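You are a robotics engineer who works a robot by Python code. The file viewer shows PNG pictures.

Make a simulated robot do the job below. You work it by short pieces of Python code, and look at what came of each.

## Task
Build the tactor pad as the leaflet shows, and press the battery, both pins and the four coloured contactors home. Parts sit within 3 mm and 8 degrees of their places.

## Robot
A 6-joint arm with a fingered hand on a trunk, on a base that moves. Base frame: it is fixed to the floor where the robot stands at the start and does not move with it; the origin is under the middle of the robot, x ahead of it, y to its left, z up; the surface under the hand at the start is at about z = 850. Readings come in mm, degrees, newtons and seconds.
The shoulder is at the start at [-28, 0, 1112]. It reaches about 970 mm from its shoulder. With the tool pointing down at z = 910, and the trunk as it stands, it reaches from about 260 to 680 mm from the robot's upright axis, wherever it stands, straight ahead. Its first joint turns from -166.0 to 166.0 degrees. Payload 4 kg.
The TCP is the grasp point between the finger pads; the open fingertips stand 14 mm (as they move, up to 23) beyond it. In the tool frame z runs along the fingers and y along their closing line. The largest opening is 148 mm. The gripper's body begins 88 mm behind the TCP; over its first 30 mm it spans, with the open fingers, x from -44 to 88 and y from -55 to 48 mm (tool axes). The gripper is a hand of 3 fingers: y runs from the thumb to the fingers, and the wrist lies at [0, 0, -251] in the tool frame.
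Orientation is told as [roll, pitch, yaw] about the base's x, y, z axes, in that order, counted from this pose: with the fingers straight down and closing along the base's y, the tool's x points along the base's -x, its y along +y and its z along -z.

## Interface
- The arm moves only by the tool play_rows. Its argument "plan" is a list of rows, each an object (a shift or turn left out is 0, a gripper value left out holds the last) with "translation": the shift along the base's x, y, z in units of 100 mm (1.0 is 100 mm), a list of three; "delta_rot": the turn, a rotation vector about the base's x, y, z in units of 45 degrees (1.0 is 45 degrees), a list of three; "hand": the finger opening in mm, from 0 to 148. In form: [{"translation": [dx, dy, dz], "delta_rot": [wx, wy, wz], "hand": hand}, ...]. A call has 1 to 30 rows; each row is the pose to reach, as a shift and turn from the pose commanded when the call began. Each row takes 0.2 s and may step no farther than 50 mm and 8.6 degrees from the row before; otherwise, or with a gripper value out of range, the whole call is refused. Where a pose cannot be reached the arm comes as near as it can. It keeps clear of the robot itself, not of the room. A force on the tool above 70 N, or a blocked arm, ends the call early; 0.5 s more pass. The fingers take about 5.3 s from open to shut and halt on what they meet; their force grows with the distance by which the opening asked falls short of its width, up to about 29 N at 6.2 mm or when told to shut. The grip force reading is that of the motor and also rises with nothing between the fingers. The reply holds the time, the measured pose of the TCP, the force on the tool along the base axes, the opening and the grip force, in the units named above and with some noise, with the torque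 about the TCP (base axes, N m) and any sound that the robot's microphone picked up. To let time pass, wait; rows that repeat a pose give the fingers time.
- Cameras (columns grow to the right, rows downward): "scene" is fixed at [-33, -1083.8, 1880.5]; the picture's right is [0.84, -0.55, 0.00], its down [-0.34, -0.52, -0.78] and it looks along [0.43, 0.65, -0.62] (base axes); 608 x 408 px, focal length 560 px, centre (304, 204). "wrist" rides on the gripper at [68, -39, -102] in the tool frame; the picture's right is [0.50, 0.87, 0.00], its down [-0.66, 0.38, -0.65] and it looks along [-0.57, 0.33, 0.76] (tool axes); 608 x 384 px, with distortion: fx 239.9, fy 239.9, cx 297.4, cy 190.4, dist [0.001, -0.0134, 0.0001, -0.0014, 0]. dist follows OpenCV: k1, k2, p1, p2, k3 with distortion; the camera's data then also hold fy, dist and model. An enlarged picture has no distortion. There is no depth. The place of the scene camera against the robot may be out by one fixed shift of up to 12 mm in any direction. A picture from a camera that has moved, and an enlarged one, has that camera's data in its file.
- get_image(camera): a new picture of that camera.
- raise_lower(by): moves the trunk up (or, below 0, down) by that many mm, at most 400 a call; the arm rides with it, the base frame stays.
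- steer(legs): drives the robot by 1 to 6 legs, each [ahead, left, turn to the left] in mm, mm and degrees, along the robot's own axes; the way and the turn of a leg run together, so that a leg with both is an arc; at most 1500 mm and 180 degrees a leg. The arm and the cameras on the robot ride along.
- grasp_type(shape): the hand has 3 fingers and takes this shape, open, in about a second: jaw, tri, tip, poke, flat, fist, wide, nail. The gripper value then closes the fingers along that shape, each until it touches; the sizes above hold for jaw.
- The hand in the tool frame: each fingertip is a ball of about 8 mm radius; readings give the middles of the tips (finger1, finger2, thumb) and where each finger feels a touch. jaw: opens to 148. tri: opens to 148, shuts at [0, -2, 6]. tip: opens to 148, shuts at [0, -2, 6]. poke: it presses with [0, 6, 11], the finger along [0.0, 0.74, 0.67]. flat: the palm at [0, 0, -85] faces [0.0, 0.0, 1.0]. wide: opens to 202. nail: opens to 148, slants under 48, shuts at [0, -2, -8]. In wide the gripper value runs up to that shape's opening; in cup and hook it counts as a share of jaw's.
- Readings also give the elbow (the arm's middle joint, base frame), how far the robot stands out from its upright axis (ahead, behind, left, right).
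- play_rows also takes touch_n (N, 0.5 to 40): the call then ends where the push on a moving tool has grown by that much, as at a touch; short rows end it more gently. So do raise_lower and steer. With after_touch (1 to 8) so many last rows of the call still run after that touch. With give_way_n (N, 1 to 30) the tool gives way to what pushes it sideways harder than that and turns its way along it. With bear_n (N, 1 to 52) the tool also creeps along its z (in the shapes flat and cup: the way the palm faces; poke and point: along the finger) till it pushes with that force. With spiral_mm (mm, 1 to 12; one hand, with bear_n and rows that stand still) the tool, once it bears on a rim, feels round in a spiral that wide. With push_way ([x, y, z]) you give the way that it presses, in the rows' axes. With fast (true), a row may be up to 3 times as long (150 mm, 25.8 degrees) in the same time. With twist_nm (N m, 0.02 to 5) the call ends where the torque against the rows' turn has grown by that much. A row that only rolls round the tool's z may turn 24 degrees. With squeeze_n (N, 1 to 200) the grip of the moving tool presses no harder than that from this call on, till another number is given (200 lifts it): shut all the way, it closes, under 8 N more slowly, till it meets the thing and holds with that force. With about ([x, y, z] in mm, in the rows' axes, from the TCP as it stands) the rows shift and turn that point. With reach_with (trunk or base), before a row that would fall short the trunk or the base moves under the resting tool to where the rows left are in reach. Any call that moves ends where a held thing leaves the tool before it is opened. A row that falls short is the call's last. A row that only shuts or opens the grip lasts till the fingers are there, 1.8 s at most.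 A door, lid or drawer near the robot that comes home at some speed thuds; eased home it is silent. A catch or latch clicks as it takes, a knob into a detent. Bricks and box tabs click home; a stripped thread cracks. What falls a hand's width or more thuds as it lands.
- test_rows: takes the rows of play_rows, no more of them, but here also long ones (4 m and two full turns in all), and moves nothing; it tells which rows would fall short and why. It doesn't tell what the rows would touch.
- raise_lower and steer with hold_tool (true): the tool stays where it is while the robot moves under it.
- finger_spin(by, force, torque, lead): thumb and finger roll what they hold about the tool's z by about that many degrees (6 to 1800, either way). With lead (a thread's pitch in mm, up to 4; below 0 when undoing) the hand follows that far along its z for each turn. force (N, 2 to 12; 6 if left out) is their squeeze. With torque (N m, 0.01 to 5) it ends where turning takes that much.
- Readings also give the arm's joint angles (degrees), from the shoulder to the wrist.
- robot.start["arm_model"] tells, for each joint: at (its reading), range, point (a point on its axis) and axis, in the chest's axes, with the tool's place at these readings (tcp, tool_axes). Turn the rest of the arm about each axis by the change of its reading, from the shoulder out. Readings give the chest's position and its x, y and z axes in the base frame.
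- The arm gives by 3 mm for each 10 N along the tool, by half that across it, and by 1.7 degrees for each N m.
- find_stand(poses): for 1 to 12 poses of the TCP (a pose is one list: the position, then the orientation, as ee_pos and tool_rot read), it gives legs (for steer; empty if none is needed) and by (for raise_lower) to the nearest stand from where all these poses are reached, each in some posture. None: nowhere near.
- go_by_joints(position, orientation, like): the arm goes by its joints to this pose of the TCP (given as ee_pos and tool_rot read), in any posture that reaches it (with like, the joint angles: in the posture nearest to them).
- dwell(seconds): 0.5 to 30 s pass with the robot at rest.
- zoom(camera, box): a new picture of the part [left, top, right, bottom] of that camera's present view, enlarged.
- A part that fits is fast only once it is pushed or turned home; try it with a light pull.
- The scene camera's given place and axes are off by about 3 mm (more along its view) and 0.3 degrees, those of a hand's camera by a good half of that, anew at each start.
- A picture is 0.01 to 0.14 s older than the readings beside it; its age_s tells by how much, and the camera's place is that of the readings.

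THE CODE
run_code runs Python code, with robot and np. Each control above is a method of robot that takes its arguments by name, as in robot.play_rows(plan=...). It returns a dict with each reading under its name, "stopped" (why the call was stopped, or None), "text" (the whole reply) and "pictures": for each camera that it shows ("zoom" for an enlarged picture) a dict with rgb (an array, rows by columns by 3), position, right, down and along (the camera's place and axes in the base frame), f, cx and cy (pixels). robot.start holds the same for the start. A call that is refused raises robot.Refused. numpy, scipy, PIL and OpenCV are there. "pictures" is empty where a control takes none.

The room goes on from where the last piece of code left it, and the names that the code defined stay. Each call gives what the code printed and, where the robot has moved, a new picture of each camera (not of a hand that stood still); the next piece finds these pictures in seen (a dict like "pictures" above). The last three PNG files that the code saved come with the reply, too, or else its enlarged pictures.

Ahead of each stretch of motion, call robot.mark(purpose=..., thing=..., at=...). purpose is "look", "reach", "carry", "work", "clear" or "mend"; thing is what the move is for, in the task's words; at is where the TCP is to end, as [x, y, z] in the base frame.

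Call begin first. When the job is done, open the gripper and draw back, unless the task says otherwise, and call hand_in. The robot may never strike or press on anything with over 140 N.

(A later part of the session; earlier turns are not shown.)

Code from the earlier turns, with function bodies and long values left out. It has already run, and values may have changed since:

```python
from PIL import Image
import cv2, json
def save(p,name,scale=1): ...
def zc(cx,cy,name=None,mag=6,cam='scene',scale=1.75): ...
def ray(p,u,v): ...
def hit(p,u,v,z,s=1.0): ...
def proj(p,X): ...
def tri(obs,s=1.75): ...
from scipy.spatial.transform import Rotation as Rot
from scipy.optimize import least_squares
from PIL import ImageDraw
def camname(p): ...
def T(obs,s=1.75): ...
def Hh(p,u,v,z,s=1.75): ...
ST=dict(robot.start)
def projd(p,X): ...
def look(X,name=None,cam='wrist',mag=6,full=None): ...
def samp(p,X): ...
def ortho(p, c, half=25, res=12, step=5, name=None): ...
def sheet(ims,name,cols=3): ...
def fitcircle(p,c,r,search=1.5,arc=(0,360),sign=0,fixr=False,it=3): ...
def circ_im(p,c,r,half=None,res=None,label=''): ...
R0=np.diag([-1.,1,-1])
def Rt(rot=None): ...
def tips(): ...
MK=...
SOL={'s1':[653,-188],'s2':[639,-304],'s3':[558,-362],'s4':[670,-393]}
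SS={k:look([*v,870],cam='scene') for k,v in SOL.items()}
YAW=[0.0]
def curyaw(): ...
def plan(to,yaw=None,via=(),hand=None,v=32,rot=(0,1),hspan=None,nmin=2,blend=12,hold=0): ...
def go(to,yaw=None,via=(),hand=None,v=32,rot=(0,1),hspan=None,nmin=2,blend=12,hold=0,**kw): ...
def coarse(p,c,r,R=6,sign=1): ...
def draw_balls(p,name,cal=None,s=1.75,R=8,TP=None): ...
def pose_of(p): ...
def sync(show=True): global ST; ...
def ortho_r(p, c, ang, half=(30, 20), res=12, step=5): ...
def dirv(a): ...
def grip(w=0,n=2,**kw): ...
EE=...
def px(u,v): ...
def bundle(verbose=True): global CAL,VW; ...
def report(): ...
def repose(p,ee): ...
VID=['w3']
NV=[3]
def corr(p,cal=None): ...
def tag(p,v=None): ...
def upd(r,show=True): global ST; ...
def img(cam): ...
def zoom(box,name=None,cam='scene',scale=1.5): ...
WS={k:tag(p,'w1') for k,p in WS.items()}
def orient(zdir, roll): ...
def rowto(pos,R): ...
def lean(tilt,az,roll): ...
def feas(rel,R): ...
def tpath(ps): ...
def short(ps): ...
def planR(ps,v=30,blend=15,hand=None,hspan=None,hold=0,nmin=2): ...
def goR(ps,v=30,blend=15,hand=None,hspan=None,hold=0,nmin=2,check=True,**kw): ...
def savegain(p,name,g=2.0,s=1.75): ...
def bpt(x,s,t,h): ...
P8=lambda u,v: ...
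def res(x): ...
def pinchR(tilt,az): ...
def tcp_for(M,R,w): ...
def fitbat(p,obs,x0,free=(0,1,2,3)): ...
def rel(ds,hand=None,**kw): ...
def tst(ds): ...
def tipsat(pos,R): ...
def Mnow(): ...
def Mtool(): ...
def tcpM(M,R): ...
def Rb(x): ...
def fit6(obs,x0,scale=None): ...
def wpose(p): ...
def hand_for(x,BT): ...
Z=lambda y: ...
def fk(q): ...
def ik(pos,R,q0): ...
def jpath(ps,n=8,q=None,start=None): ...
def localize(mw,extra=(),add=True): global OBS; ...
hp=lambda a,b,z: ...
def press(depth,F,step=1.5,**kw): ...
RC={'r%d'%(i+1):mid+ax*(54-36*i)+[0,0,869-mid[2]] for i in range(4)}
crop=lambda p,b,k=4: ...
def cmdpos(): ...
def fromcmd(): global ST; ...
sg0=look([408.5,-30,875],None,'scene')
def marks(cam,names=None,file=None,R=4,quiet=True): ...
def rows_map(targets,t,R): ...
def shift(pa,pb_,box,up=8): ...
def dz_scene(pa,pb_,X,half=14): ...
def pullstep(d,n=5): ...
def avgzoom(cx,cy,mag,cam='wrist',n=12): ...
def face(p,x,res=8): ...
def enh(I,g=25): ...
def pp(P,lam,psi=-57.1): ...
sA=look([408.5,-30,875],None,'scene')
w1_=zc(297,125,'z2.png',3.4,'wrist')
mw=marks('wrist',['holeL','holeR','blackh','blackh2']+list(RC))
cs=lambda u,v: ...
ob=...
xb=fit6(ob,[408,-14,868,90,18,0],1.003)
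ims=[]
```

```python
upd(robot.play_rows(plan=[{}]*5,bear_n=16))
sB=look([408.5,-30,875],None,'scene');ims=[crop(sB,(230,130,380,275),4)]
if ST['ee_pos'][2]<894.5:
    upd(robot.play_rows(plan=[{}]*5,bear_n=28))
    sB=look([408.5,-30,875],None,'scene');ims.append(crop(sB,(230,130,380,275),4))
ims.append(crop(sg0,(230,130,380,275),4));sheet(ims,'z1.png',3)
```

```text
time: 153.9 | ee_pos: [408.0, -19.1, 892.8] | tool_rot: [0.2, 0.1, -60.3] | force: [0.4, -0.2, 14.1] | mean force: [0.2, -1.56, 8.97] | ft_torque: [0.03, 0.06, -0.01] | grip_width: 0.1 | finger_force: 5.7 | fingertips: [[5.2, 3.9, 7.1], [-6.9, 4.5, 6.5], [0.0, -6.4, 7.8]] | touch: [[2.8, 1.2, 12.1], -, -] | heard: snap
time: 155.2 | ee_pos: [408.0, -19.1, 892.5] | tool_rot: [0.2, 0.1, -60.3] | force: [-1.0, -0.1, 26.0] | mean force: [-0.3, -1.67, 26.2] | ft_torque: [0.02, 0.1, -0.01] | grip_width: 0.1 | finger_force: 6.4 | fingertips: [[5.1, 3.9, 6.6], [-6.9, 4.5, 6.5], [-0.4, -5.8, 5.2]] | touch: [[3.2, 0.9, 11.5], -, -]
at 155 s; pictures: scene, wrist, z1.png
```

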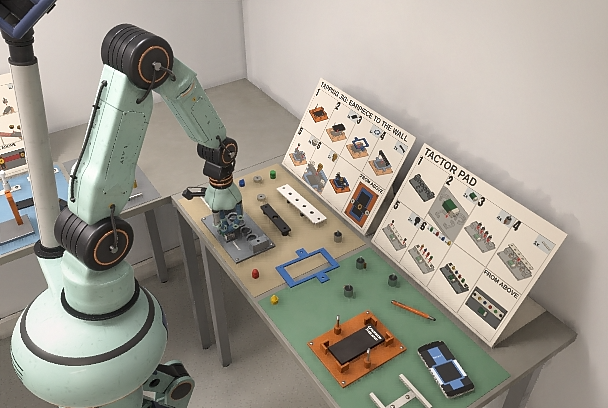

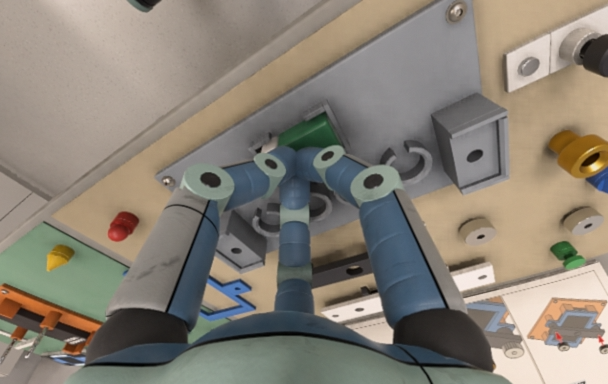

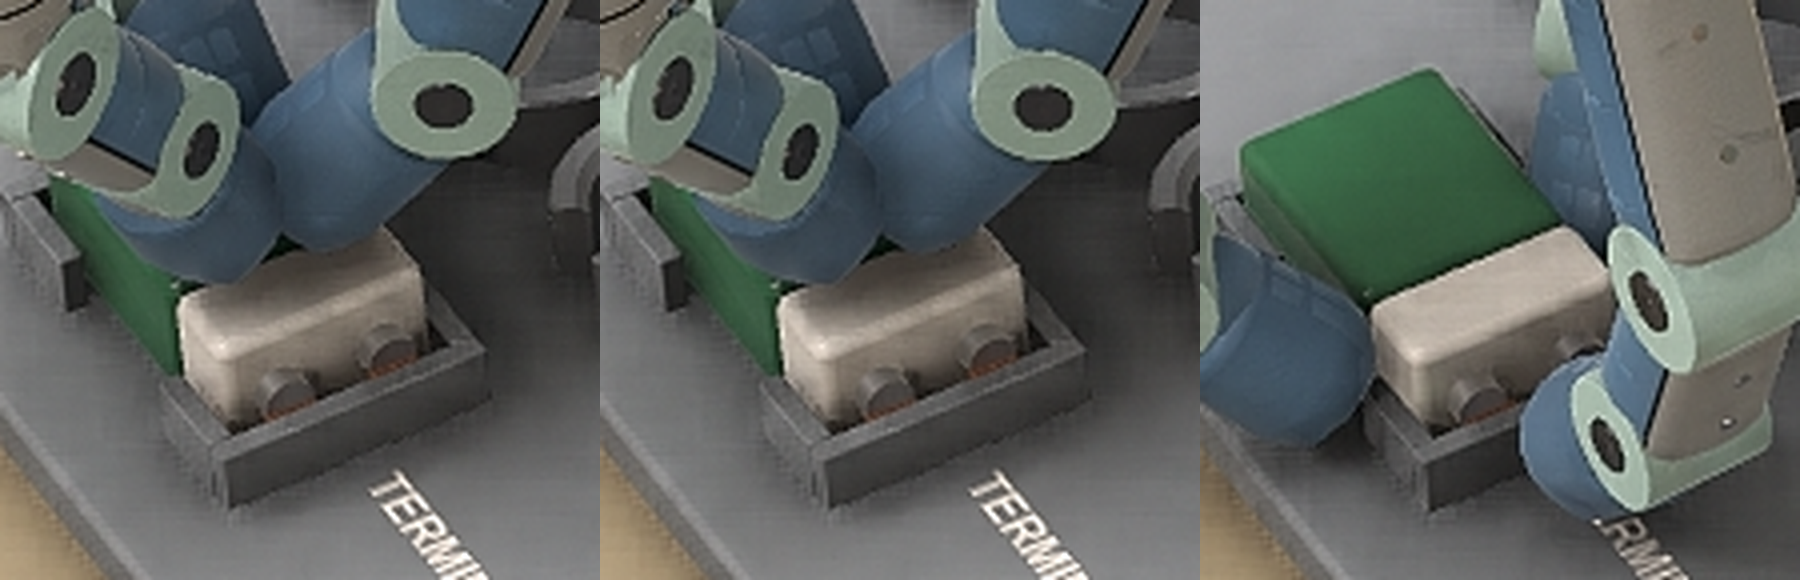

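```python
fromcmd()
go([408.3,1.5,898],-59.6,via=[[408,-18,898]],hand=39,hspan=.45,v=8,blend=3,hold=5);fromcmd()
go([408.3,1.5,878],-59.6,v=9,touch_n=5)
sA=look([408.5,-30,875],None,'scene')
rel([[0,0,0]]*4,hand=26,squeeze_n=3)
for k in range(3):
    r=pullstep([0,0,1.2]);sB=look([408.5,-30,875],None,'scene');s_=shift(sA,sB,(285,200,335,232));print(r['ee_pos'],r['mean force'],s_,r.get('heard'))
    if r['mean force'][2]<-1.5 or s_[0][1]<-1.5: break
sheet([crop(P,(230,130,380,270)) for P in (sA,sB)],'z2.png',2)
```

```text
cmd-ee [-0.71  0.45 -9.15]
time: 157.5 | ee_pos: [408.0, 1.8, 897.9] | tool_rot: [-0.2, -0.1, -59.3] | force: [0.6, 0.4, 0.0] | mean force: [0.04, -0.4, -0.15] | ft_torque: [0.02, 0.03, 0.01] | grip_width: 38.1 | finger_force: 0.0 | fingertips: [[22.3, 13.5, 5.9], [-23.8, 12.3, 6.1], [0.9, -28.0, 5.0]]
cmd-ee [ 0.96 -0.15 -0.32]
time: 158.8 | ee_pos: [406.4, 2.5, 877.8] | tool_rot: [0.1, 0.1, -59.7] | force: [0.2, -0.3, -0.4] | ft_torque: [-0.02, 0.02, 0.0] | grip_width: 38.1 | finger_force: 0.1 | fingertips: [[23.9, 13.9, 6.0], [-23.8, 12.3, 6.1], [0.9, -28.0, 5.0]]
time: 160.1 | ee_pos: [406.6, 2.1, 878.0] | tool_rot: [0.0, 0.1, -59.7] | force: [0.7, -1.4, 1.1] | mean force: [0.5, -0.7, 0.09] | ft_torque: [0.0, -0.03, -0.01] | grip_width: 26.8 | finger_force: 3.2 | fingertips: [[15.3, 8.4, 4.9], [-19.9, 12.7, 6.0], [-0.4, -22.0, 5.0]] | touch: [-, [-15.9, 6.0, 6.2], [-3.0, -15.8, 5.9]]
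[407.9, 1.4, 879.4] [1.5, -1.92, 0.24] (array([0., 0.]), 0.99) None
[407.7, 1.7, 879.8] [2.0, -1.5, -0.32] (array([0.12, 0.  ]), 0.99) None
[407.1, 0.7, 882.4] [2.17, 0.03, -1.86] (array([0.12, 0.  ]), 0.99) None
at 163 s; pictures: scene, wrist, z2.png
```

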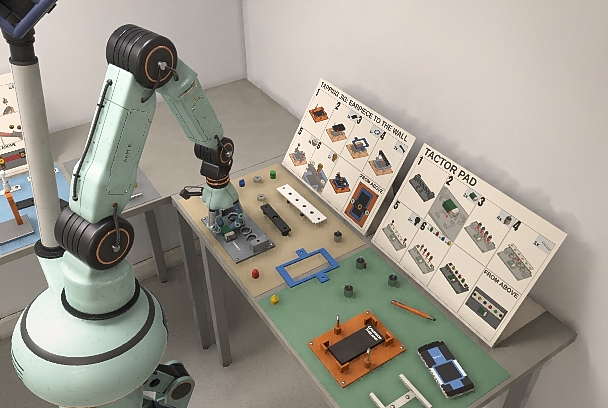

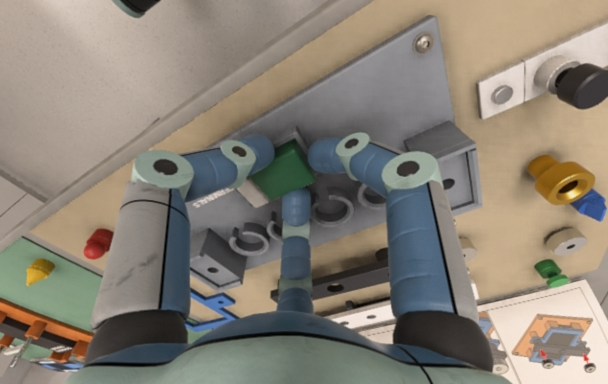

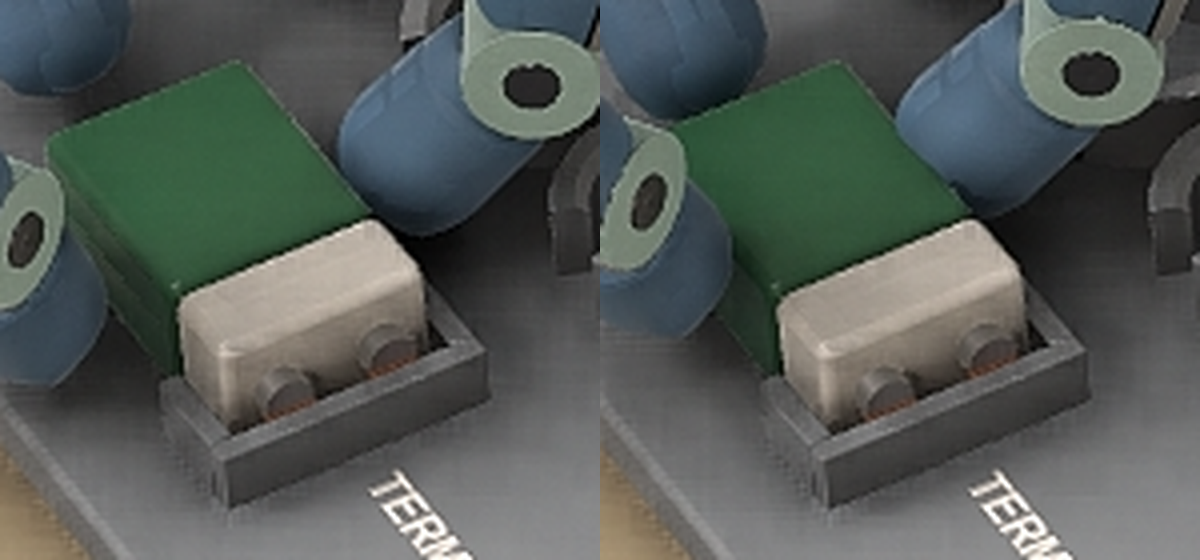

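```python
def seg_d(Q,a,b):
    ab=b-a;t=np.clip(((Q-a)@ab)/(ab@ab),0,1);return np.linalg.norm(Q-a-t[...,None]*ab,axis=-1)
def hand_caps(off=0):
    out=[];R=Rt();o=np.array(ST['ee_pos'])+off
    for f in np.array(ST['fingertips']):
        r=np.hypot(*f[:2]);u=np.array([f[0],f[1],0])/r;z=np.array([0,0,1.])
        P=[f,f+u*18-z*18,u*(45+.45*r)-z*50,u*36-z*100];P=[o+R@p for p in P]
        out+=[(P[0],P[1],9.3),(P[1],P[2],12.5),(P[2],P[3],14)]
    out+=[(o+R@[0,0,-135],o+R@[0,0,-300],52),(o+R@[80,-46,-122],o+R@[40,-23,-135],20)]
    return out
def sdf(prims,Q):
    d=np.full(Q.shape[:-1],1e3)
    for p in prims:
        if p[0]=='cyl': d=np.minimum(d,np.maximum(np.hypot(Q[...,0],Q[...,1])-p[1],np.maximum(p[2]-Q[...,2],Q[...,2]-p[3])))
        if p[0]=='cone': d=np.minimum(d,np.maximum((np.hypot(Q[...,0],Q[...,1])-(p[1]+(p[4]-p[1])*(Q[...,2]-p[2])/(p[3]-p[2])))*.8,np.maximum(p[2]-Q[...,2],Q[...,2]-p[3])))
        if p[0]=='ball': d=np.minimum(d,np.linalg.norm(Q-[0,0,p[2]],axis=-1)-p[1])
        if p[0]=='box': d=np.minimum(d,np.maximum(np.array(p[1])-Q,Q-np.array(p[2])).max(-1))
    return d
def model_edges(prims,c):
    P=[];D=[];a=np.radians(np.arange(0,360,7.5));U=np.stack([np.cos(a),np.sin(a),0*a],1);Tn=np.stack([-np.sin(a),np.cos(a),0*a],1)
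    def line(A,B):
        A=np.array(A,float);B=np.array(B,float);L=np.linalg.norm(B-A);n=int(np.clip(L/.9,3,40));t=(np.arange(n)+.7)/(n+.4);P.append(A+t[:,None]*(B-A));D.append(np.tile((B-A)/L,(n,1)))
    for p in prims:
        if p[0]=='circ': P.append(U*p[1]+[*(p[3] if len(p)>3 else (0,0)),p[2]]);D.append(Tn)
        if p[0]=='line': line(p[1],p[2])
        if p[0] in('cyl','cone'):
            r1=p[4] if p[0]=='cone' else p[1];k=(r1-p[1])/(p[3]-p[2]);cs_=(p[1]+k*(c[2]-p[2]))/np.hypot(*c[:2])
            if abs(cs_)<1:
                for s in(1,-1): u=dirv(np.degrees(np.arctan2(c[1],c[0])+s*np.arccos(cs_)));line(u*p[1]+[0,0,p[2]],u*r1+[0,0,p[3]])
        if p[0]=='ball':
            o=np.array([0,0,p[2]]);v=c-o;L=np.linalg.norm(v);v/=L;e1=np.cross(v,[0,0,1]);e1/=np.linalg.norm(e1);E=np.stack([e1,np.cross(v,e1),v])
            P.append(o+v*p[1]**2/L+p[1]*np.sqrt(1-(p[1]/L)**2)*U@E);D.append(Tn@E)
        if p[0]=='box':
            B=[p[1],p[2]]
            for i in(0,1):
                for j in(0,1):
                    line([B[0][0],B[i][1],B[j][2]],[B[1][0],B[i][1],B[j][2]]);line([B[i][0],B[0][1],B[j][2]],[B[i][0],B[1][1],B[j][2]]);line([B[i][0],B[j][1],B[0][2]],[B[i][0],B[j][1],B[1][2]])
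    return np.vstack(P),np.vstack(D)
def visible_edges(prims,x,q,caps):
    R=Rb(x);c=R.T@(q['position']-x[:3]);P,D=model_edges(prims,c);V=c-P;V/=np.linalg.norm(V,axis=1)[:,None]
    ok=sdf(prims,P[:,None]+V[:,None]*np.arange(.3,45,.4)[None,:,None]).min(1)>-.12
    if caps:
        L=min(np.linalg.norm(c)-45,500);Q=x[:3]+(P[:,None]+V[:,None]*np.arange(0,L,2.)[None,:,None])@R.T
        for a,b,r in (caps if camname(q)=='scene' else caps[:9]): ok&=seg_d(Q,a,b).min(1)>r
    uv=proj(q,x[:3]+P@R.T);H,W_=q['rgb'].shape[:2];ok&=(uv[:,0]>6)&(uv[:,0]<W_-6)&(uv[:,1]>6)&(uv[:,1]<H-6)
    return P[ok],D[ok]
def efit(prims,pics,x0,sig=(3,3,3,8,6,6),caps=None,searches=(1.6,1.2,.8,.5,.4),name='fit.png',zmin=None,show=True):
    x=np.array(x0,float);x0=x.copy();sig=np.array(sig,float)+1e-4;Q=[corr(p) for p in pics]
    I=[cv2.GaussianBlur(np.sqrt(np.asarray(q['rgb']).astype(np.float32)+4)*16,(0,0),.8) for q in Q]
    for sr in searches:
        M=[]
        for q,im in zip(Q,I):
            P,D=visible_edges(prims,x,q,caps);R=Rb(x)
            if zmin is not None: k=(x[:3]+P@R.T)[:,2]>zmin;P=P[k];D=D[k]
            if len(P)<3: continue
            uv=proj(q,x[:3]+P@R.T);t=proj(q,x[:3]+(P+.05*D)@R.T)-uv;n=np.stack([-t[:,1],t[:,0]],1);n/=np.linalg.norm(n,axis=1)[:,None]+1e-9
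            sc=q['f']/((x[:3]-q['position'])@q['along']);w=max(sr*sc,1.6);s=np.linspace(-w,w,41);G=(uv[:,None]+n[:,None]*s[None,:,None]).astype(np.float32);nn=(n[:,None]*.7).astype(np.float32)
            rm=lambda G:cv2.remap(im,G[...,0],G[...,1],cv2.INTER_CUBIC)
            g=np.linalg.norm(rm(G+nn)-rm(G-nn),axis=2);pk=np.zeros_like(g,bool);pk[:,1:-1]=(g[:,1:-1]>=g[:,2:])&(g[:,1:-1]>=g[:,:-2])
            sco=np.minimum(g,25)*pk*(1-.35*(s/w)**2);j=sco.argmax(1);m=sco[np.arange(len(j)),j];wt=np.clip((m-2)/10,0,1)
            M.append((q,P,n,uv+n*s[j][:,None],wt/sc/(.12 if sc>3 else .16),wt))
        def res(y):
            R=Rb(y);r=np.concatenate([(((proj(q,y[:3]+P@R.T)-m)*n).sum(1))*w for q,P,n,m,w,_ in M]);k=max(1,sr*3)
            return np.r_[np.sign(r)*k*np.sqrt(np.log1p((r/k)**2))*.5,(y-x0)/sig]
        sol=least_squares(res,x,method='lm');x=sol.x
    sd=np.sqrt(np.diag(np.linalg.inv(sol.jac.T@sol.jac)));r=sol.fun[:-6];wt=np.concatenate([m[5] for m in M]);good=float(np.mean((np.abs(r)<.5)&(wt>.3)))
    if show: print('fit',x,'sd',sd,'good %.2f'%good,[len(m[1]) for m in M])
    if name: sheet([overlay(prims,x,q,caps) for q in Q],name,3)
    efit.good=good;return x
def overlay(prims,x,q,caps,size=460):
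    P,D=visible_edges(prims,x,q,caps);Pa,_=model_edges(prims,Rb(x).T@(q['position']-x[:3]));ua=proj(q,x[:3]+Pa@Rb(x).T);c=(ua.min(0)+ua.max(0))/2;h=(ua.max(0)-ua.min(0)).max()*.72
    b=np.round([c[0]-h,c[1]-h]).astype(int);n=int(2*h);k=size/n
    im=Image.fromarray(np.asarray(q['rgb']).astype(np.uint8)).crop((b[0],b[1],b[0]+n,b[1]+n)).resize((size,size),Image.LANCZOS);d=ImageDraw.Draw(im)
    for u,v in (proj(q,x[:3]+P@Rb(x).T)+.5-b)*k-.5: d.ellipse([u-.8,v-.8,u+.8,v+.8],fill=(0,255,255))
    return im
def SOLM(R=10.75,H=20.6,rd=9.5,rp=2.7,hp_=16,t1=16,tw=2.55,z0=2,z1=18.6):
    return [('cyl',R,-H,0),('circ',R,0),('circ',R,-H),('circ',rd,0),('cyl',rp,0,hp_-2),('circ',1.8,hp_),('box',(R-.3,-tw,z0-H),(t1,tw,z1-H))]
TAB={'s1':98,'s2':-63,'s3':94,'s4':50};ims=[]
for k in SOL:
    x=efit(SOLM(),[WS[k],SS[k]],[*MK[k][0],TAB[k],0,0],(1,1,1,10,0,0),name=None);ims+=[overlay(SOLM(),x,corr(p),None,400) for p in (WS[k],SS[k])]
sheet(ims,'z1.png',4)
```

```text
fit [ 653.6  -190.21  874.     95.62    0.     -0.  ] sd [0.05 0.03 0.06 0.3  0.   0.  ] good 0.48 [299, 271]
fit [ 641.9  -304.02  873.84  -61.13   -0.     -0.  ] sd [0.04 0.03 0.06 0.4  0.   0.  ] good 0.39 [254, 298]
fit [ 559.91 -363.24  873.68   90.7     0.     -0.  ] sd [0.03 0.03 0.05 0.21 0.   0.  ] good 0.44 [307, 272]
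fit [ 672.98 -395.44  873.73   44.75    0.      0.  ] sd [0.04 0.03 0.05 0.51 0.   0.  ] good 0.41 [282, 244]
at 163 s; pictures: z1.png
```

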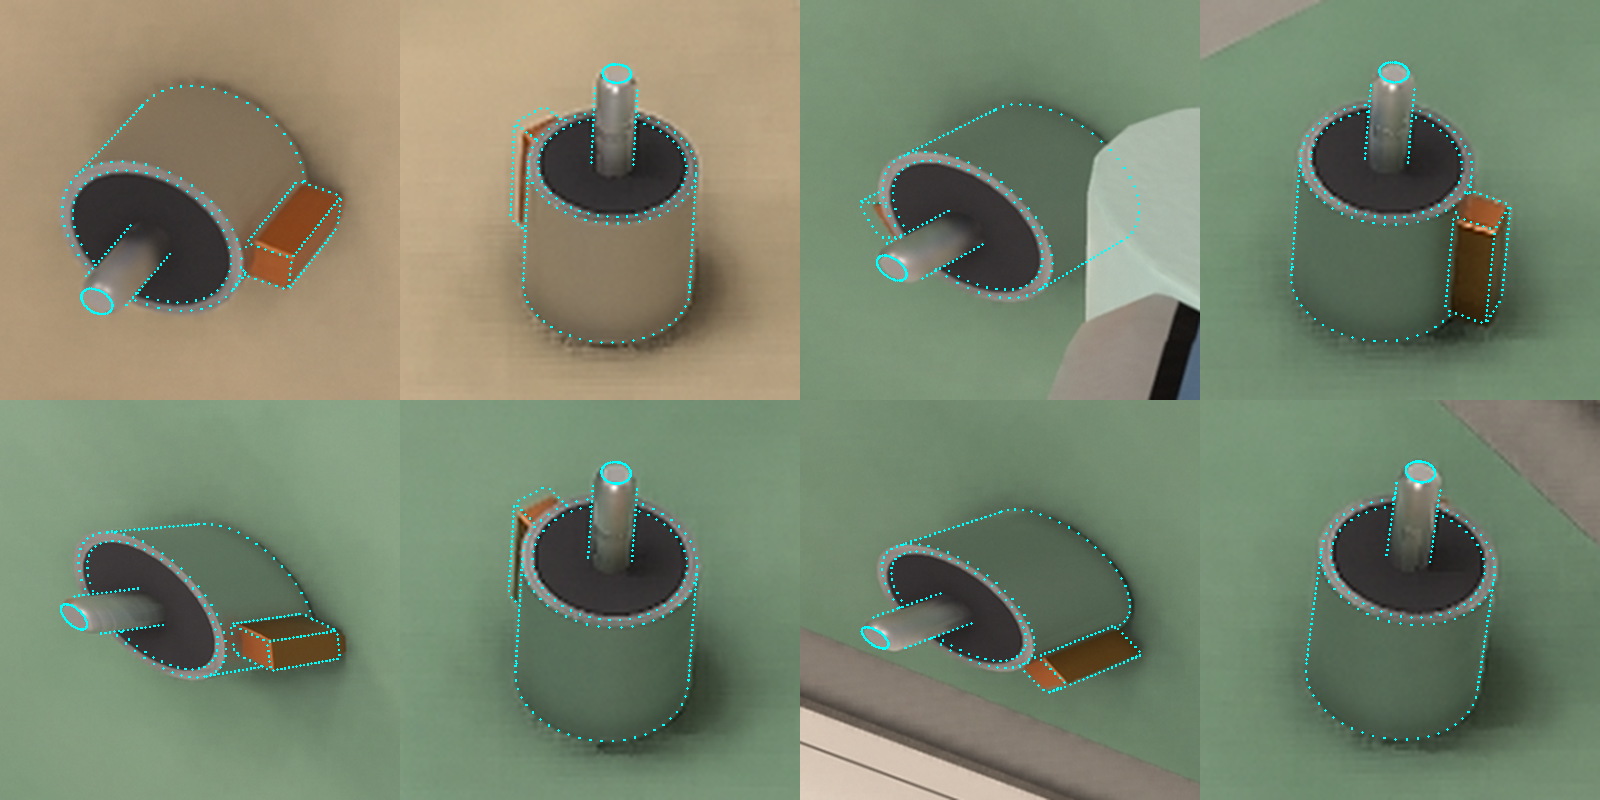

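```python
OFF=np.array([.5,.65,.5])
def setpose(pos,rot):
    global ST
    raw=ST.get('raw',(ST['ee_pos'],ST['tool_rot']));ST=dict(ST);ST['raw']=raw;ST['ee_pos']=list(map(float,pos));ST['tool_rot']=list(map(float,rot));EE[VID[0]]=(ST['ee_pos'],ST['tool_rot'])
def brief(r):
    print('t%.1f ee%s rot%s F%s w%.1f ff%.1f'%(r['time'],r['ee_pos'],r['tool_rot'],r.get('mean force',r['force']),r['grip_width'],r['finger_force']),*[l for l in r['text'].split('\n') if l.startswith(('touch','heard','stopped','out of'))])
def mv(to,yaw=None,via=(),hand=None,v=30,rot=(0,1),hspan=None,nmin=2,blend=10,hold=0,**kw):
    rows,y1=plan(to,yaw,via,hand,v,rot,hspan,nmin,blend,hold)
    if len(rows)>30:
        k=len(rows)//2;b=rows[k-1];r=upd(robot.play_rows(plan=rows[:k],**kw),False);assert not r['stopped'] and 'out of reach' not in r['text'],r['text']
        Rk=Rot.from_rotvec(np.array(b['delta_rot'])*45,degrees=True)
        rows=[dict(w,translation=(np.array(w['translation'])-b['translation']).tolist(),delta_rot=((Rot.from_rotvec(np.array(w['delta_rot'])*45,degrees=True)*Rk.inv()).as_rotvec(degrees=True)/45).tolist()) for w in rows[k:]]
    r=upd(robot.play_rows(plan=rows,**kw),False);brief(r);YAW[0]=y1
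    if r['stopped'] or 'out of reach' in r['text'] or 'bear_n' in kw:
        near=abs((r['tool_rot'][2]-y1+180)%360-180)<.6;setpose(cmdpos()+OFF,[0,0,y1] if near else r['tool_rot']);print('  now at',np.array(ST['ee_pos']))
    else: setpose(to,[0,0,y1])
    return r
def here(d=(0,0,0)): return np.array(ST['ee_pos'])+d
def hand(w,n=1,**kw):
    p,rt=ST['ee_pos'],ST['tool_rot'];r=upd(robot.play_rows(plan=[{'hand':float(w)}]*n,**kw),False);brief(r);setpose(p,rt);return r
TAB={'s1':95.6,'s2':-61.1,'s3':90.7,'s4':44.8}
robot.mark(purpose='clear',thing='battery',at=[408,1.5,915])
rel([[0,0,-1.5]]*3,hand=38);setpose(cmdpos()+OFF,[0,.05,-59.65])
g=MK['s1'][0]
robot.mark(purpose='reach',thing='first solenoid',at=[g[0],g[1],874])
mv([g[0],g[1],900],-89.4,via=[here([0,0,42]),[g[0],g[1],925]],hand=33,hspan=.3,rot=(.15,.85),hold=1)
def pics(X,mag=4): return [p for p in (look(X,mag=mag),look(X,None,'scene')) if p is not None]
FIX=['holeL','holeR','blueh','blueh2','blackh','blackh2','nut1','nut2']
PH=['ph%d'%i for i in range(6)]
localize(marks('wrist',FIX+PH+list(SOL)),add=False)
PS=pics(g+[0,0,-3],5);x=efit(SOLM(rp=2.45,t1=15.4,z1=17.8,z0=1.5),PS,[*g,95.6,0,0],(1,1,1,10,0,0),hand_caps())
```

```text
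time: 164.5 | ee_pos: [406.6, 2.3, 879.8] | tool_rot: [0.0, 0.1, -59.7] | force: [0.6, -0.3, 0.0] | mean force: [0.16, -0.02, 0.23] | ft_torque: [0.01, -0.02, -0.01] | grip_width: 39.2 | finger_force: 0.1 | fingertips: [[21.4, 12.1, 5.4], [-23.6, 13.8, 6.0], [-0.2, -25.6, 5.0]]
t168.2 ee[653.5, -190.8, 898.5] rot[0.1, -0.2, -89.5] F[-0.2, 0.1, -0.1] w31.6 ff0.0
view w84 n 5 map-ee [-0.52  0.44 -0.57] max res 4.9
fit [ 653.62 -190.04  874.02   92.36   -0.     -0.  ] sd [0.03 0.03 0.06 0.22 0.   0.  ] good 0.55 [309, 250]
at 168 s; pictures: scene, wrist, fit.png
```

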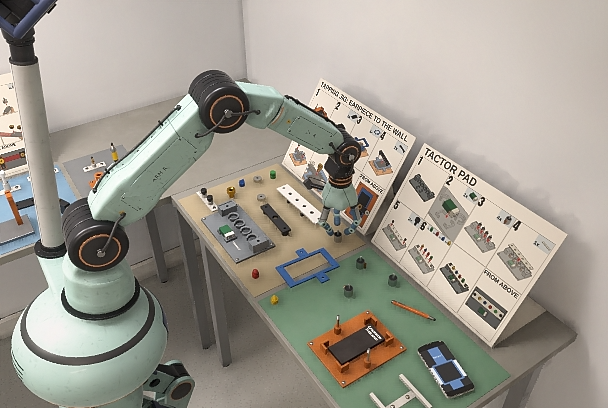

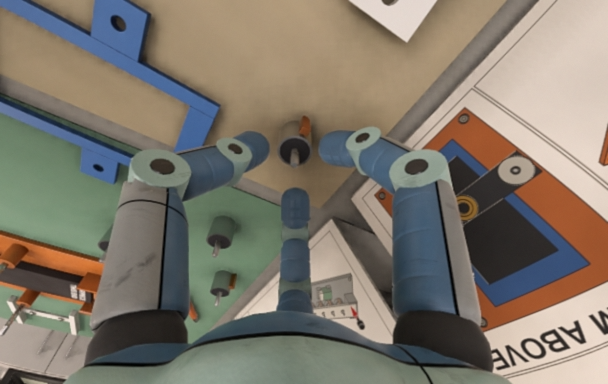

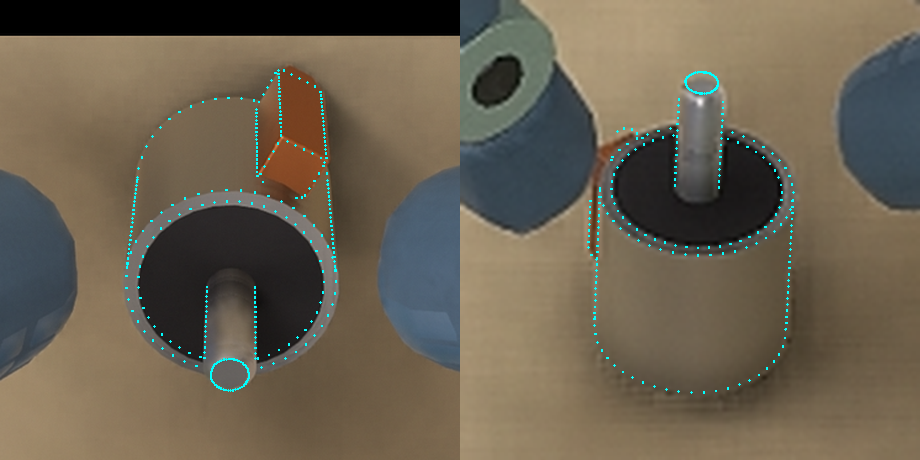

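```python
from scipy.optimize import minimize
def SOLM(R=10.8,H=20.2,rd=9.5,zd=.4,rp=2.45,hp_=16.3,t1=15.4,tw=2.55,z0=1.2,z1=18):
    return [('cyl',R,-H,0),('circ',R,0),('circ',R,-H),('circ',rd,zd),('cyl',rp,zd,hp_-2),('circ',1.8,hp_),('box',(R-.3,-tw,z0-H),(t1,tw,z1-H))]
def fitdims(model,d0,pics_,x0,free=(0,1,2,3),caps=None):
    Q=[corr(p) for p in pics_];keys=list(d0);y=np.r_[np.array(x0)[list(free)],[d0[k] for k in keys]];nf=len(free)
    def un(y): x=np.array(x0,float);x[list(free)]=y[:nf];return x,dict(zip(keys,y[nf:]))
    for blur in (1.8,1.0):
        I=[cv2.GaussianBlur(np.sqrt(np.asarray(q['rgb']).astype(np.float32)+4)*16,(0,0),blur) for q in Q];y0=y.copy()
        def sc(y):
            x,d=un(y);pr=model(**d);R=Rb(x);tot=0
            for q,im in zip(Q,I):
                P,D=visible_edges(pr,x,q,None);uv=proj(q,x[:3]+P@R.T);t=proj(q,x[:3]+(P+.05*D)@R.T)-uv;n=np.stack([-t[:,1],t[:,0]],1);n/=np.linalg.norm(n,axis=1)[:,None]
                rm=lambda G:cv2.remap(im,G[None,:,0].astype(np.float32),G[None,:,1].astype(np.float32),cv2.INTER_CUBIC)[0]
                tot+=np.sqrt(np.linalg.norm(rm(uv+.7*n)-rm(uv-.7*n),axis=1)).mean()
            return -tot+.01*((y-y0)**2).sum()
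        for step in (.4,.2,.1,.1,.05):
            for i in range(len(y)):
                st=step*(4 if i<nf and free[i]>2 else 1);c=[sc(y+np.eye(len(y))[i]*st*k) for k in(-1,0,1)];y[i]+=st*(np.argmin(c)-1)
    x,d=un(y);print(x,{k:round(v,2) for k,v in d.items()});return x,d
x,SD=fitdims(SOLM,dict(R=10.8,H=20.2,rd=9.5,zd=.4,rp=2.45,hp_=16.3,t1=15.4,tw=2.55,z0=1.2,z1=18),PS+[SS['s1'],WS['s1']],x-[0,0,.3,0,0,0])
SM=SOLM(**SD);x=efit(SM,PS,x,(1,1,1,10,0,0),hand_caps(),searches=(.6,.4))
for k in ('s2','s3','s4'): TAB[k]=efit(SM,[WS[k],SS[k]],[*(MK[k][0]-[0,0,.4]),TAB[k],0,0],(1,1,1,10,0,0),name=None,searches=(1,.6,.4))[3]
print(tips().mean(0),wpose(PS[0])[0])
```

```text
[ 653.67 -190.24  874.07   91.76   -0.     -0.  ] {'R': np.float64(11.0), 'H': np.float64(20.65), 'rd': np.float64(9.55), 'zd': np.float64(0.45), 'rp': np.float64(2.55), 'hp_': np.float64(15.5), 't1': np.float64(15.55), 'tw': np.float64(2.8), 'z0': np.float64(1.35), 'z1': np.float64(16.85)}
fit [ 653.63 -190.18  874.19   91.73   -0.     -0.  ] sd [0.02 0.03 0.05 0.18 0.   0.  ] good 0.84 [309, 247]
fit [ 641.97 -304.04  874.07  -57.92   -0.      0.  ] sd [0.03 0.02 0.04 0.37 0.   0.  ] good 0.72 [245, 294]
fit [ 559.91 -363.27  874.06   89.91    0.     -0.  ] sd [0.02 0.02 0.04 0.18 0.   0.  ] good 0.80 [301, 264]
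fit [ 673.01 -395.39  874.18   40.25    0.     -0.  ] sd [0.03 0.02 0.04 0.45 0.   0.  ] good 0.78 [276, 238]
[ 653.13 -190.19  893.97] [ 653.04 -189.71  899.43]
at 168 s; pictures: fit.png
```

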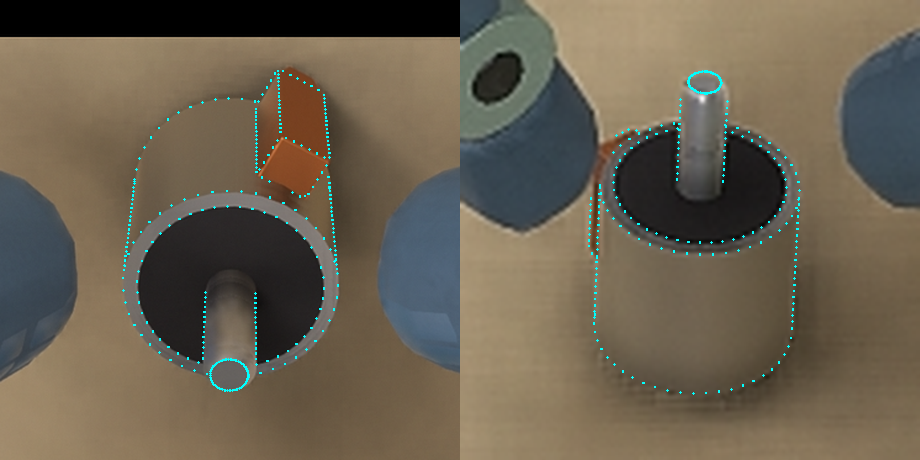

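```python
def grab_sol(x,psi,e):
    mv(np.array([x[0],x[1],874.3])-e,psi,hand=None,v=11,hold=1)
    hand(18,3,squeeze_n=3.5)
    localize(marks('wrist',FIX+[k for k in SOL if np.linalg.norm(MK[k][0]-x[:3])>9]),add=False)
    P=pics(x[:3]+[0,0,-3],4.5);y=efit(SM,P,x,(1.5,1.5,1.5,8,4,4),hand_caps());t,R=wpose(P[0]);return y,(R.T@(y[:3]-t),R.T@Rb(y))
y,BT=grab_sol(x,-94.3,np.array([-.5,.4,-.55]));print(BT[0],Rot.from_matrix(BT[1]).as_euler('xyz',degrees=True),ST['fingertips'])
```

```text
t169.4 ee[654.8, -190.2, 874.6] rot[0.0, -0.3, -94.3] F[0.1, -0.6, -0.1] w31.6 ff0.1
t170.8 ee[654.8, -190.2, 874.7] rot[0.1, -0.3, -94.3] F[0.09, -0.24, 0.07] w20.0 ff3.3 touch: [[9.7, 5.3, 5.6], [-10.1, 6.2, 5.5], [-0.8, -9.6, 4.5]]
view w86 n 4 map-ee [-0.97  0.51  1.15] max res 2.5
fit [ 654.15 -190.91  874.52   95.8    -0.03    0.65] sd [0.04 0.04 0.05 0.33 0.19 0.19] good 0.63 [222, 179]
[ 0.76  1.05 -1.48] [   0.66   -0.09 -169.91] [[14.8, 7.9, 5.6], [-16.7, 8.6, 5.1], [-0.2, -15.7, 5.0]]
at 171 s; pictures: scene, wrist, fit.png
```

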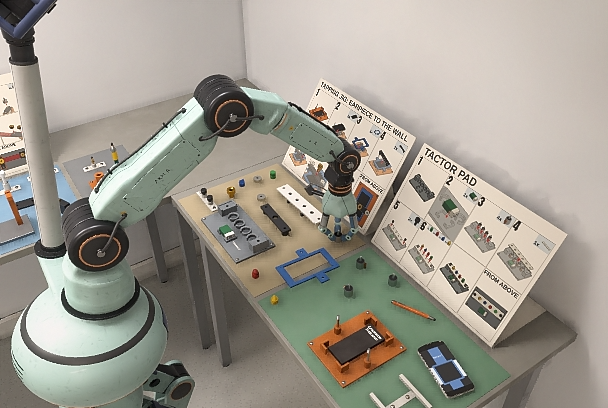

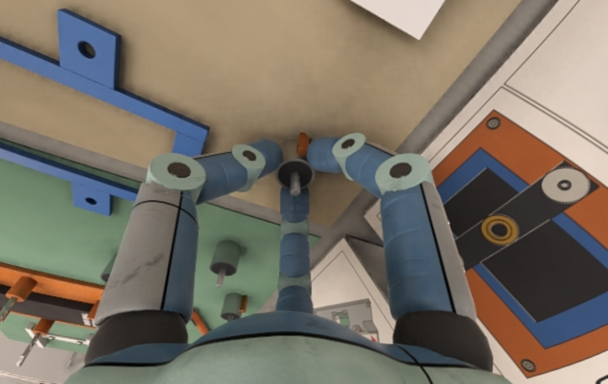

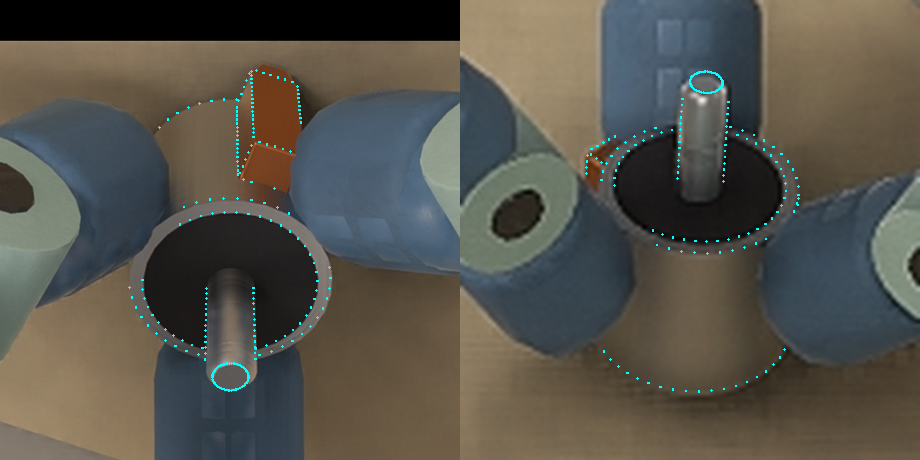

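```python
def inhand(model,BT,mag=4.5,scene=False,name=None,**kw):
    t=np.array(ST['ee_pos']);R=Rt()@R0;c=t+R@BT[0];P=pics(c+[0,0,-3],mag)[:2 if scene else 1];t,R=wpose(P[0])
    e=Rot.from_matrix(R@BT[1]).as_euler('xyz',degrees=True)
    y=efit(model,P,[*(t+R@BT[0]),e[2],e[1],e[0]],(1.5,1.5,1.5,8,4,4),hand_caps(t-ST['ee_pos']),name=name,**kw);B=(R.T@(y[:3]-t),R.T@Rb(y))
    print('  in hand',B[0],Rot.from_matrix(B[1]).as_euler('xyz',degrees=True));return y,B
def yaw_of(B): return Rot.from_matrix(B[1]).as_euler('xyz',degrees=True)[2]
def near(a,ref): return a+360*round((ref-a)/360)
c=MK['r1'][0];robot.mark(purpose='carry',thing='first solenoid',at=[c[0],c[1],882])
mv(here([0,0,5]),v=3,hold=3);y,B2_=inhand(SM,BT)
if abs(B2_[0][2]-BT[0][2])<1:
    BT=B2_;psi=near(180.4-yaw_of(BT),-10);tt=np.array([c[0],c[1],896])-Z(psi).apply(BT[0])
    mv(tt,psi,via=[here([0,0,38]),tt+[0,0,21]],v=24,rot=(.15,.85),blend=7,hold=1)
    localize(marks('wrist',FIX+PH+list(RC)),add=False);y,BT=inhand(SM,BT,scene=True,name='fit.png')
    print('bottom-ring',y[:3]+Rb(y)@[0,0,-20.65]-c)
```

```text
t172.1 ee[653.5, -189.8, 879.6] rot[0.1, -0.3, -94.3] F[0.21, 0.63, -0.25] w20.0 ff3.3 touch: [[9.9, 4.6, 6.5], [-10.0, 5.9, 4.7], [-1.1, -10.3, 5.3]]
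fit [ 655.2  -191.38  878.54   96.02    0.02    0.85] sd [0.09 0.19 0.29 0.33 0.25 0.2 ] good 0.85 [214]
  in hand [ 0.71  1.12 -1.31] [   0.85    0.02 -169.68]
t176.6 ee[454.8, 37.2, 896.6] rot[0.1, 0.0, -10.2] F[-0.1, 0.0, 0.2] w19.6 ff3.3 touch: [[9.1, 4.6, 5.1], [-10.5, 5.6, 5.0], [-0.7, -10.1, 6.1]]
view w88 n 10 map-ee [-0.27 -0.42 -0.77] max res 5.4
fit [ 455.36   38.34  895.54 -181.1     0.12    0.06] sd [0.06 0.04 0.1  0.3  0.19 0.19] good 0.79 [214, 132]
  in hand [ 0.63  0.77 -0.99] [   0.12    0.12 -170.95]
bottom-ring [-0.36 -0.78  4.68]
at 177 s; pictures: scene, wrist, fit.png
```

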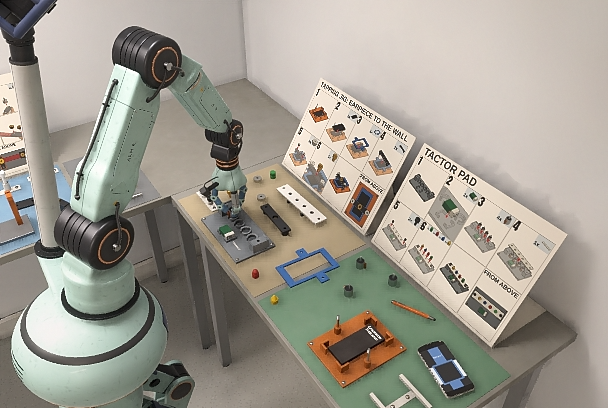

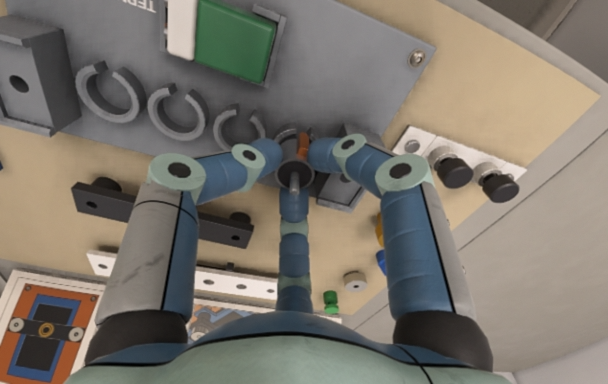

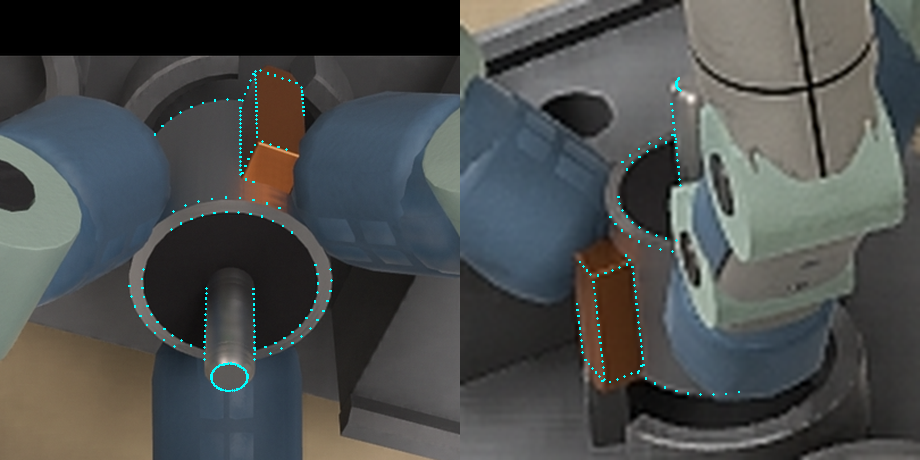

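```python
def insert_sol(y,c,gap=.6,F=3):
    b=y[:3]+Rb(y)@[0,0,-17.5]-c;h=(y[:3]+Rb(y)@[0,0,-20.65])[2]-861;dy=near(180.4-y[3],0)
    mv(here([-b[0],-b[1],-(h-gap)]),curyaw()+dy,via=[here([-b[0],-b[1],-2.5])],v=3,rot=(0,.35),blend=.5,hold=1,touch_n=F)
    localize(marks('wrist',FIX+PH+list(RC)),add=False)
    return inhand(SM,BT,scene=True,name='fit.png')[0]
y=insert_sol(y,c);print('top above seat',y[2]-881.65,y[:2]-c[:2])
```

```text
t178.3 ee[454.6, 38.1, 885.7] rot[0.1, 0.0, -8.5] F[1.5, -0.5, -0.5] w19.7 ff3.9 touch: [[13.1, 7.3, 3.8], [-9.5, 6.6, 5.0], [0.5, -9.9, 5.6]] stopped in row 6: the force on the tool changed by as much as was asked; the commanded pose now lies on the row's line, as far along as the tool got
  now at [455.18  39.65 887.07]
view w89 n 10 map-ee [-0.4  -1.87 -1.15] max res 3.9
fit [ 455.54   37.97  884.93 -178.04    1.3    -2.46] sd [0.05 0.04 0.09 0.31 0.19 0.2 ] good 0.78 [223, 139]
  in hand [ 0.72  0.3  -0.98] [  -2.36    1.31 -169.5 ]
top above seat 3.2836427646634547 [-0.22 -1.13]
at 178 s; pictures: scene, wrist, fit.png
```

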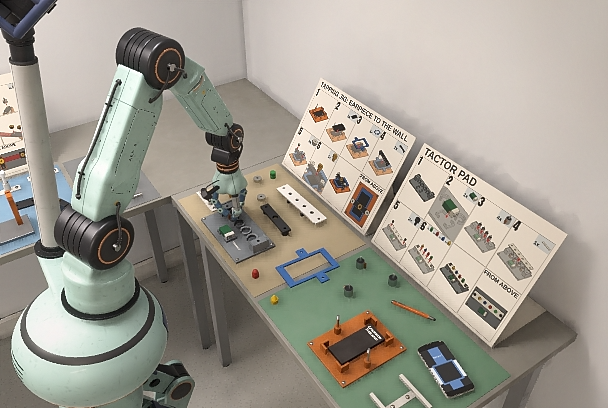

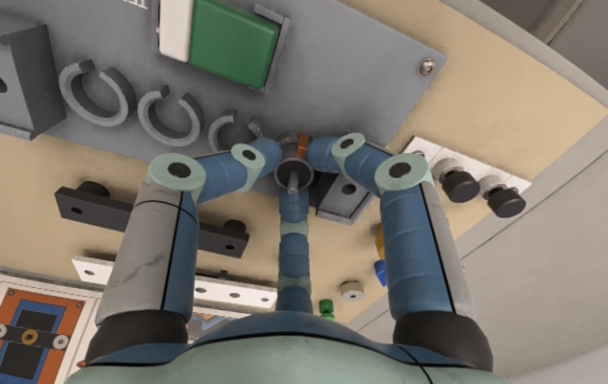

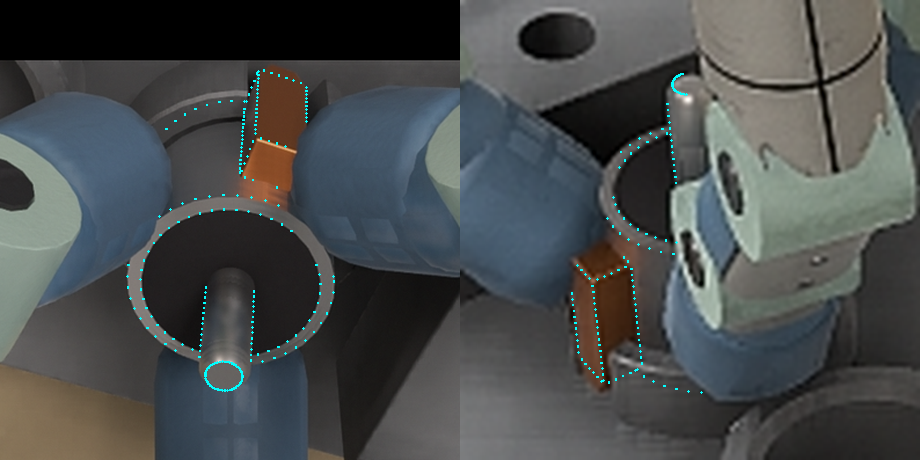

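```python
def seated(k):
    c=MK[k][0];localize(marks('wrist',FIX+PH),add=False);P=pics([c[0],c[1],879],5)
    y=efit(SM,P,[c[0],c[1],881.65,180.4,0,0],(1,1,2,8,3,3),hand_caps(),zmin=870.5);print('off seat',y-[c[0],c[1],881.65,180.4,0,0]);return y
robot.mark(purpose='clear',thing='first solenoid',at=here([0,0,30]).tolist())
hand(27)
mv(here([0,0,31]),hand=32,hspan=.5,v=9);y=seated('r1')
```

```text
t179.7 ee[454.6, 37.9, 886.2] rot[0.0, 0.1, -8.6] F[0.63, -0.81, 0.33] w24.4 ff0.1 touch: [[27.3, 20.6, 1.0], -, -]
t181.0 ee[455.1, 38.6, 917.2] rot[0.0, 0.0, -8.6] F[-0.7, -0.4, 0.0] w31.7 ff0.0
view w91 n 8 map-ee [ 0.11 -1.67 -0.7 ] max res 4.2
fit [455.78  38.7  882.3  182.67   0.13  -0.16] sd [0.04 0.03 0.09 0.23 0.22 0.2 ] good 0.85 [241, 133]
off seat [ 0.01 -0.39  0.65  2.27  0.13 -0.16]
at 181 s; pictures: scene, wrist, fit.png
```

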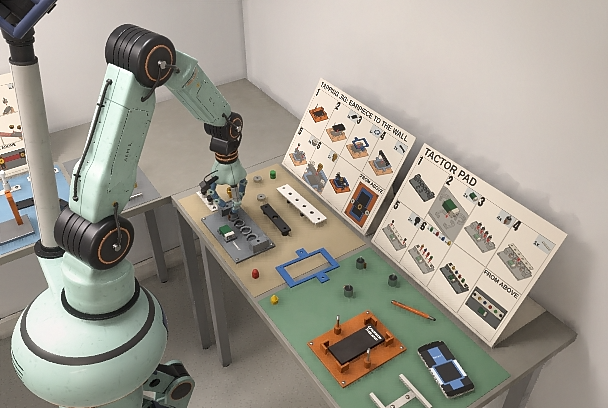

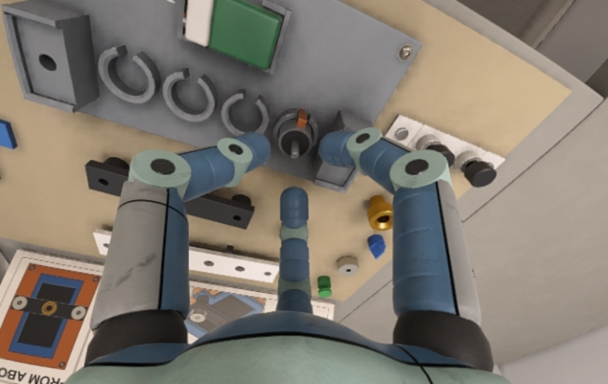

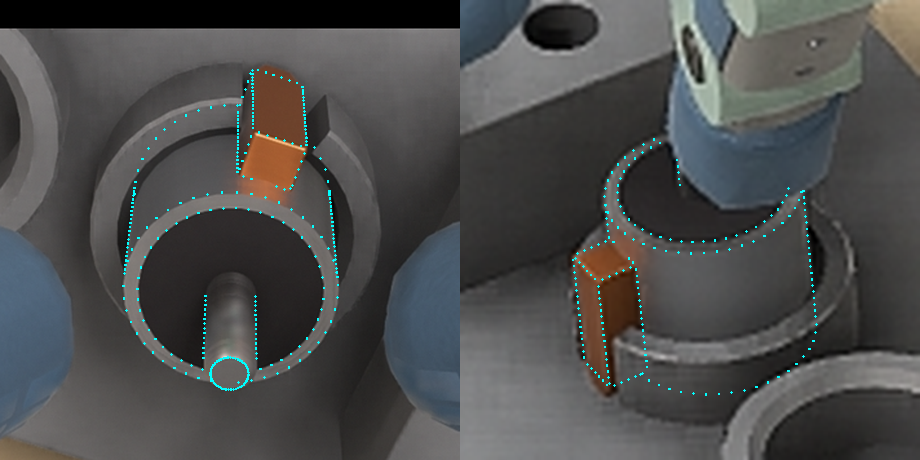

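```python
def adopt():
    t,R=wpose(img('wrist'));NV[0]+=1;VID[0]='w%d'%NV[0];setpose(t,ST['tool_rot']);return t
adopt();del SOL['s1']
print(ik(MK['s2'][0],Z(69),ST['joint angles']),ik(MK['s2'][0],Z(-265),[19,50,0,90,5,35,150]))
def reach_sol(k,psi,label,up=0,z=900):
    g=MK[k][0];robot.mark(purpose='reach',thing=label,at=[g[0],g[1],874])
    mv([g[0],g[1],z],psi,via=([here([0,0,up])] if up else [])+[[g[0],g[1],922]],hand=32,rot=(0,.88),hold=1)
    e=localize(marks('wrist',FIX+PH+list(SOL)),add=False)
    x=efit(SM,pics(g+[0,0,-3],5),[*g,TAB[k],0,0],(1,1,1,10,0,0),hand_caps());return x,e
x,e=reach_sol('s3',-144,'second solenoid')
```

```text
[  17.9    41.92    0.     80.75    3.4    49.38 -179.  ] [ 17.9   41.92   0.    80.75   3.4   49.38 154.98]
t185.9 ee[559.2, -362.1, 900.9] rot[0.0, 0.0, -144.2] F[0.3, 0.1, 0.1] w31.7 ff0.0
view w93 n 3 map-ee [-0.91  0.99  0.8 ] max res 2.3
fit [ 559.93 -363.31  873.99   88.91   -0.     -0.  ] sd [0.03 0.03 0.05 0.17 0.   0.  ] good 0.83 [310, 166]
at 186 s; pictures: scene, wrist, fit.png
```

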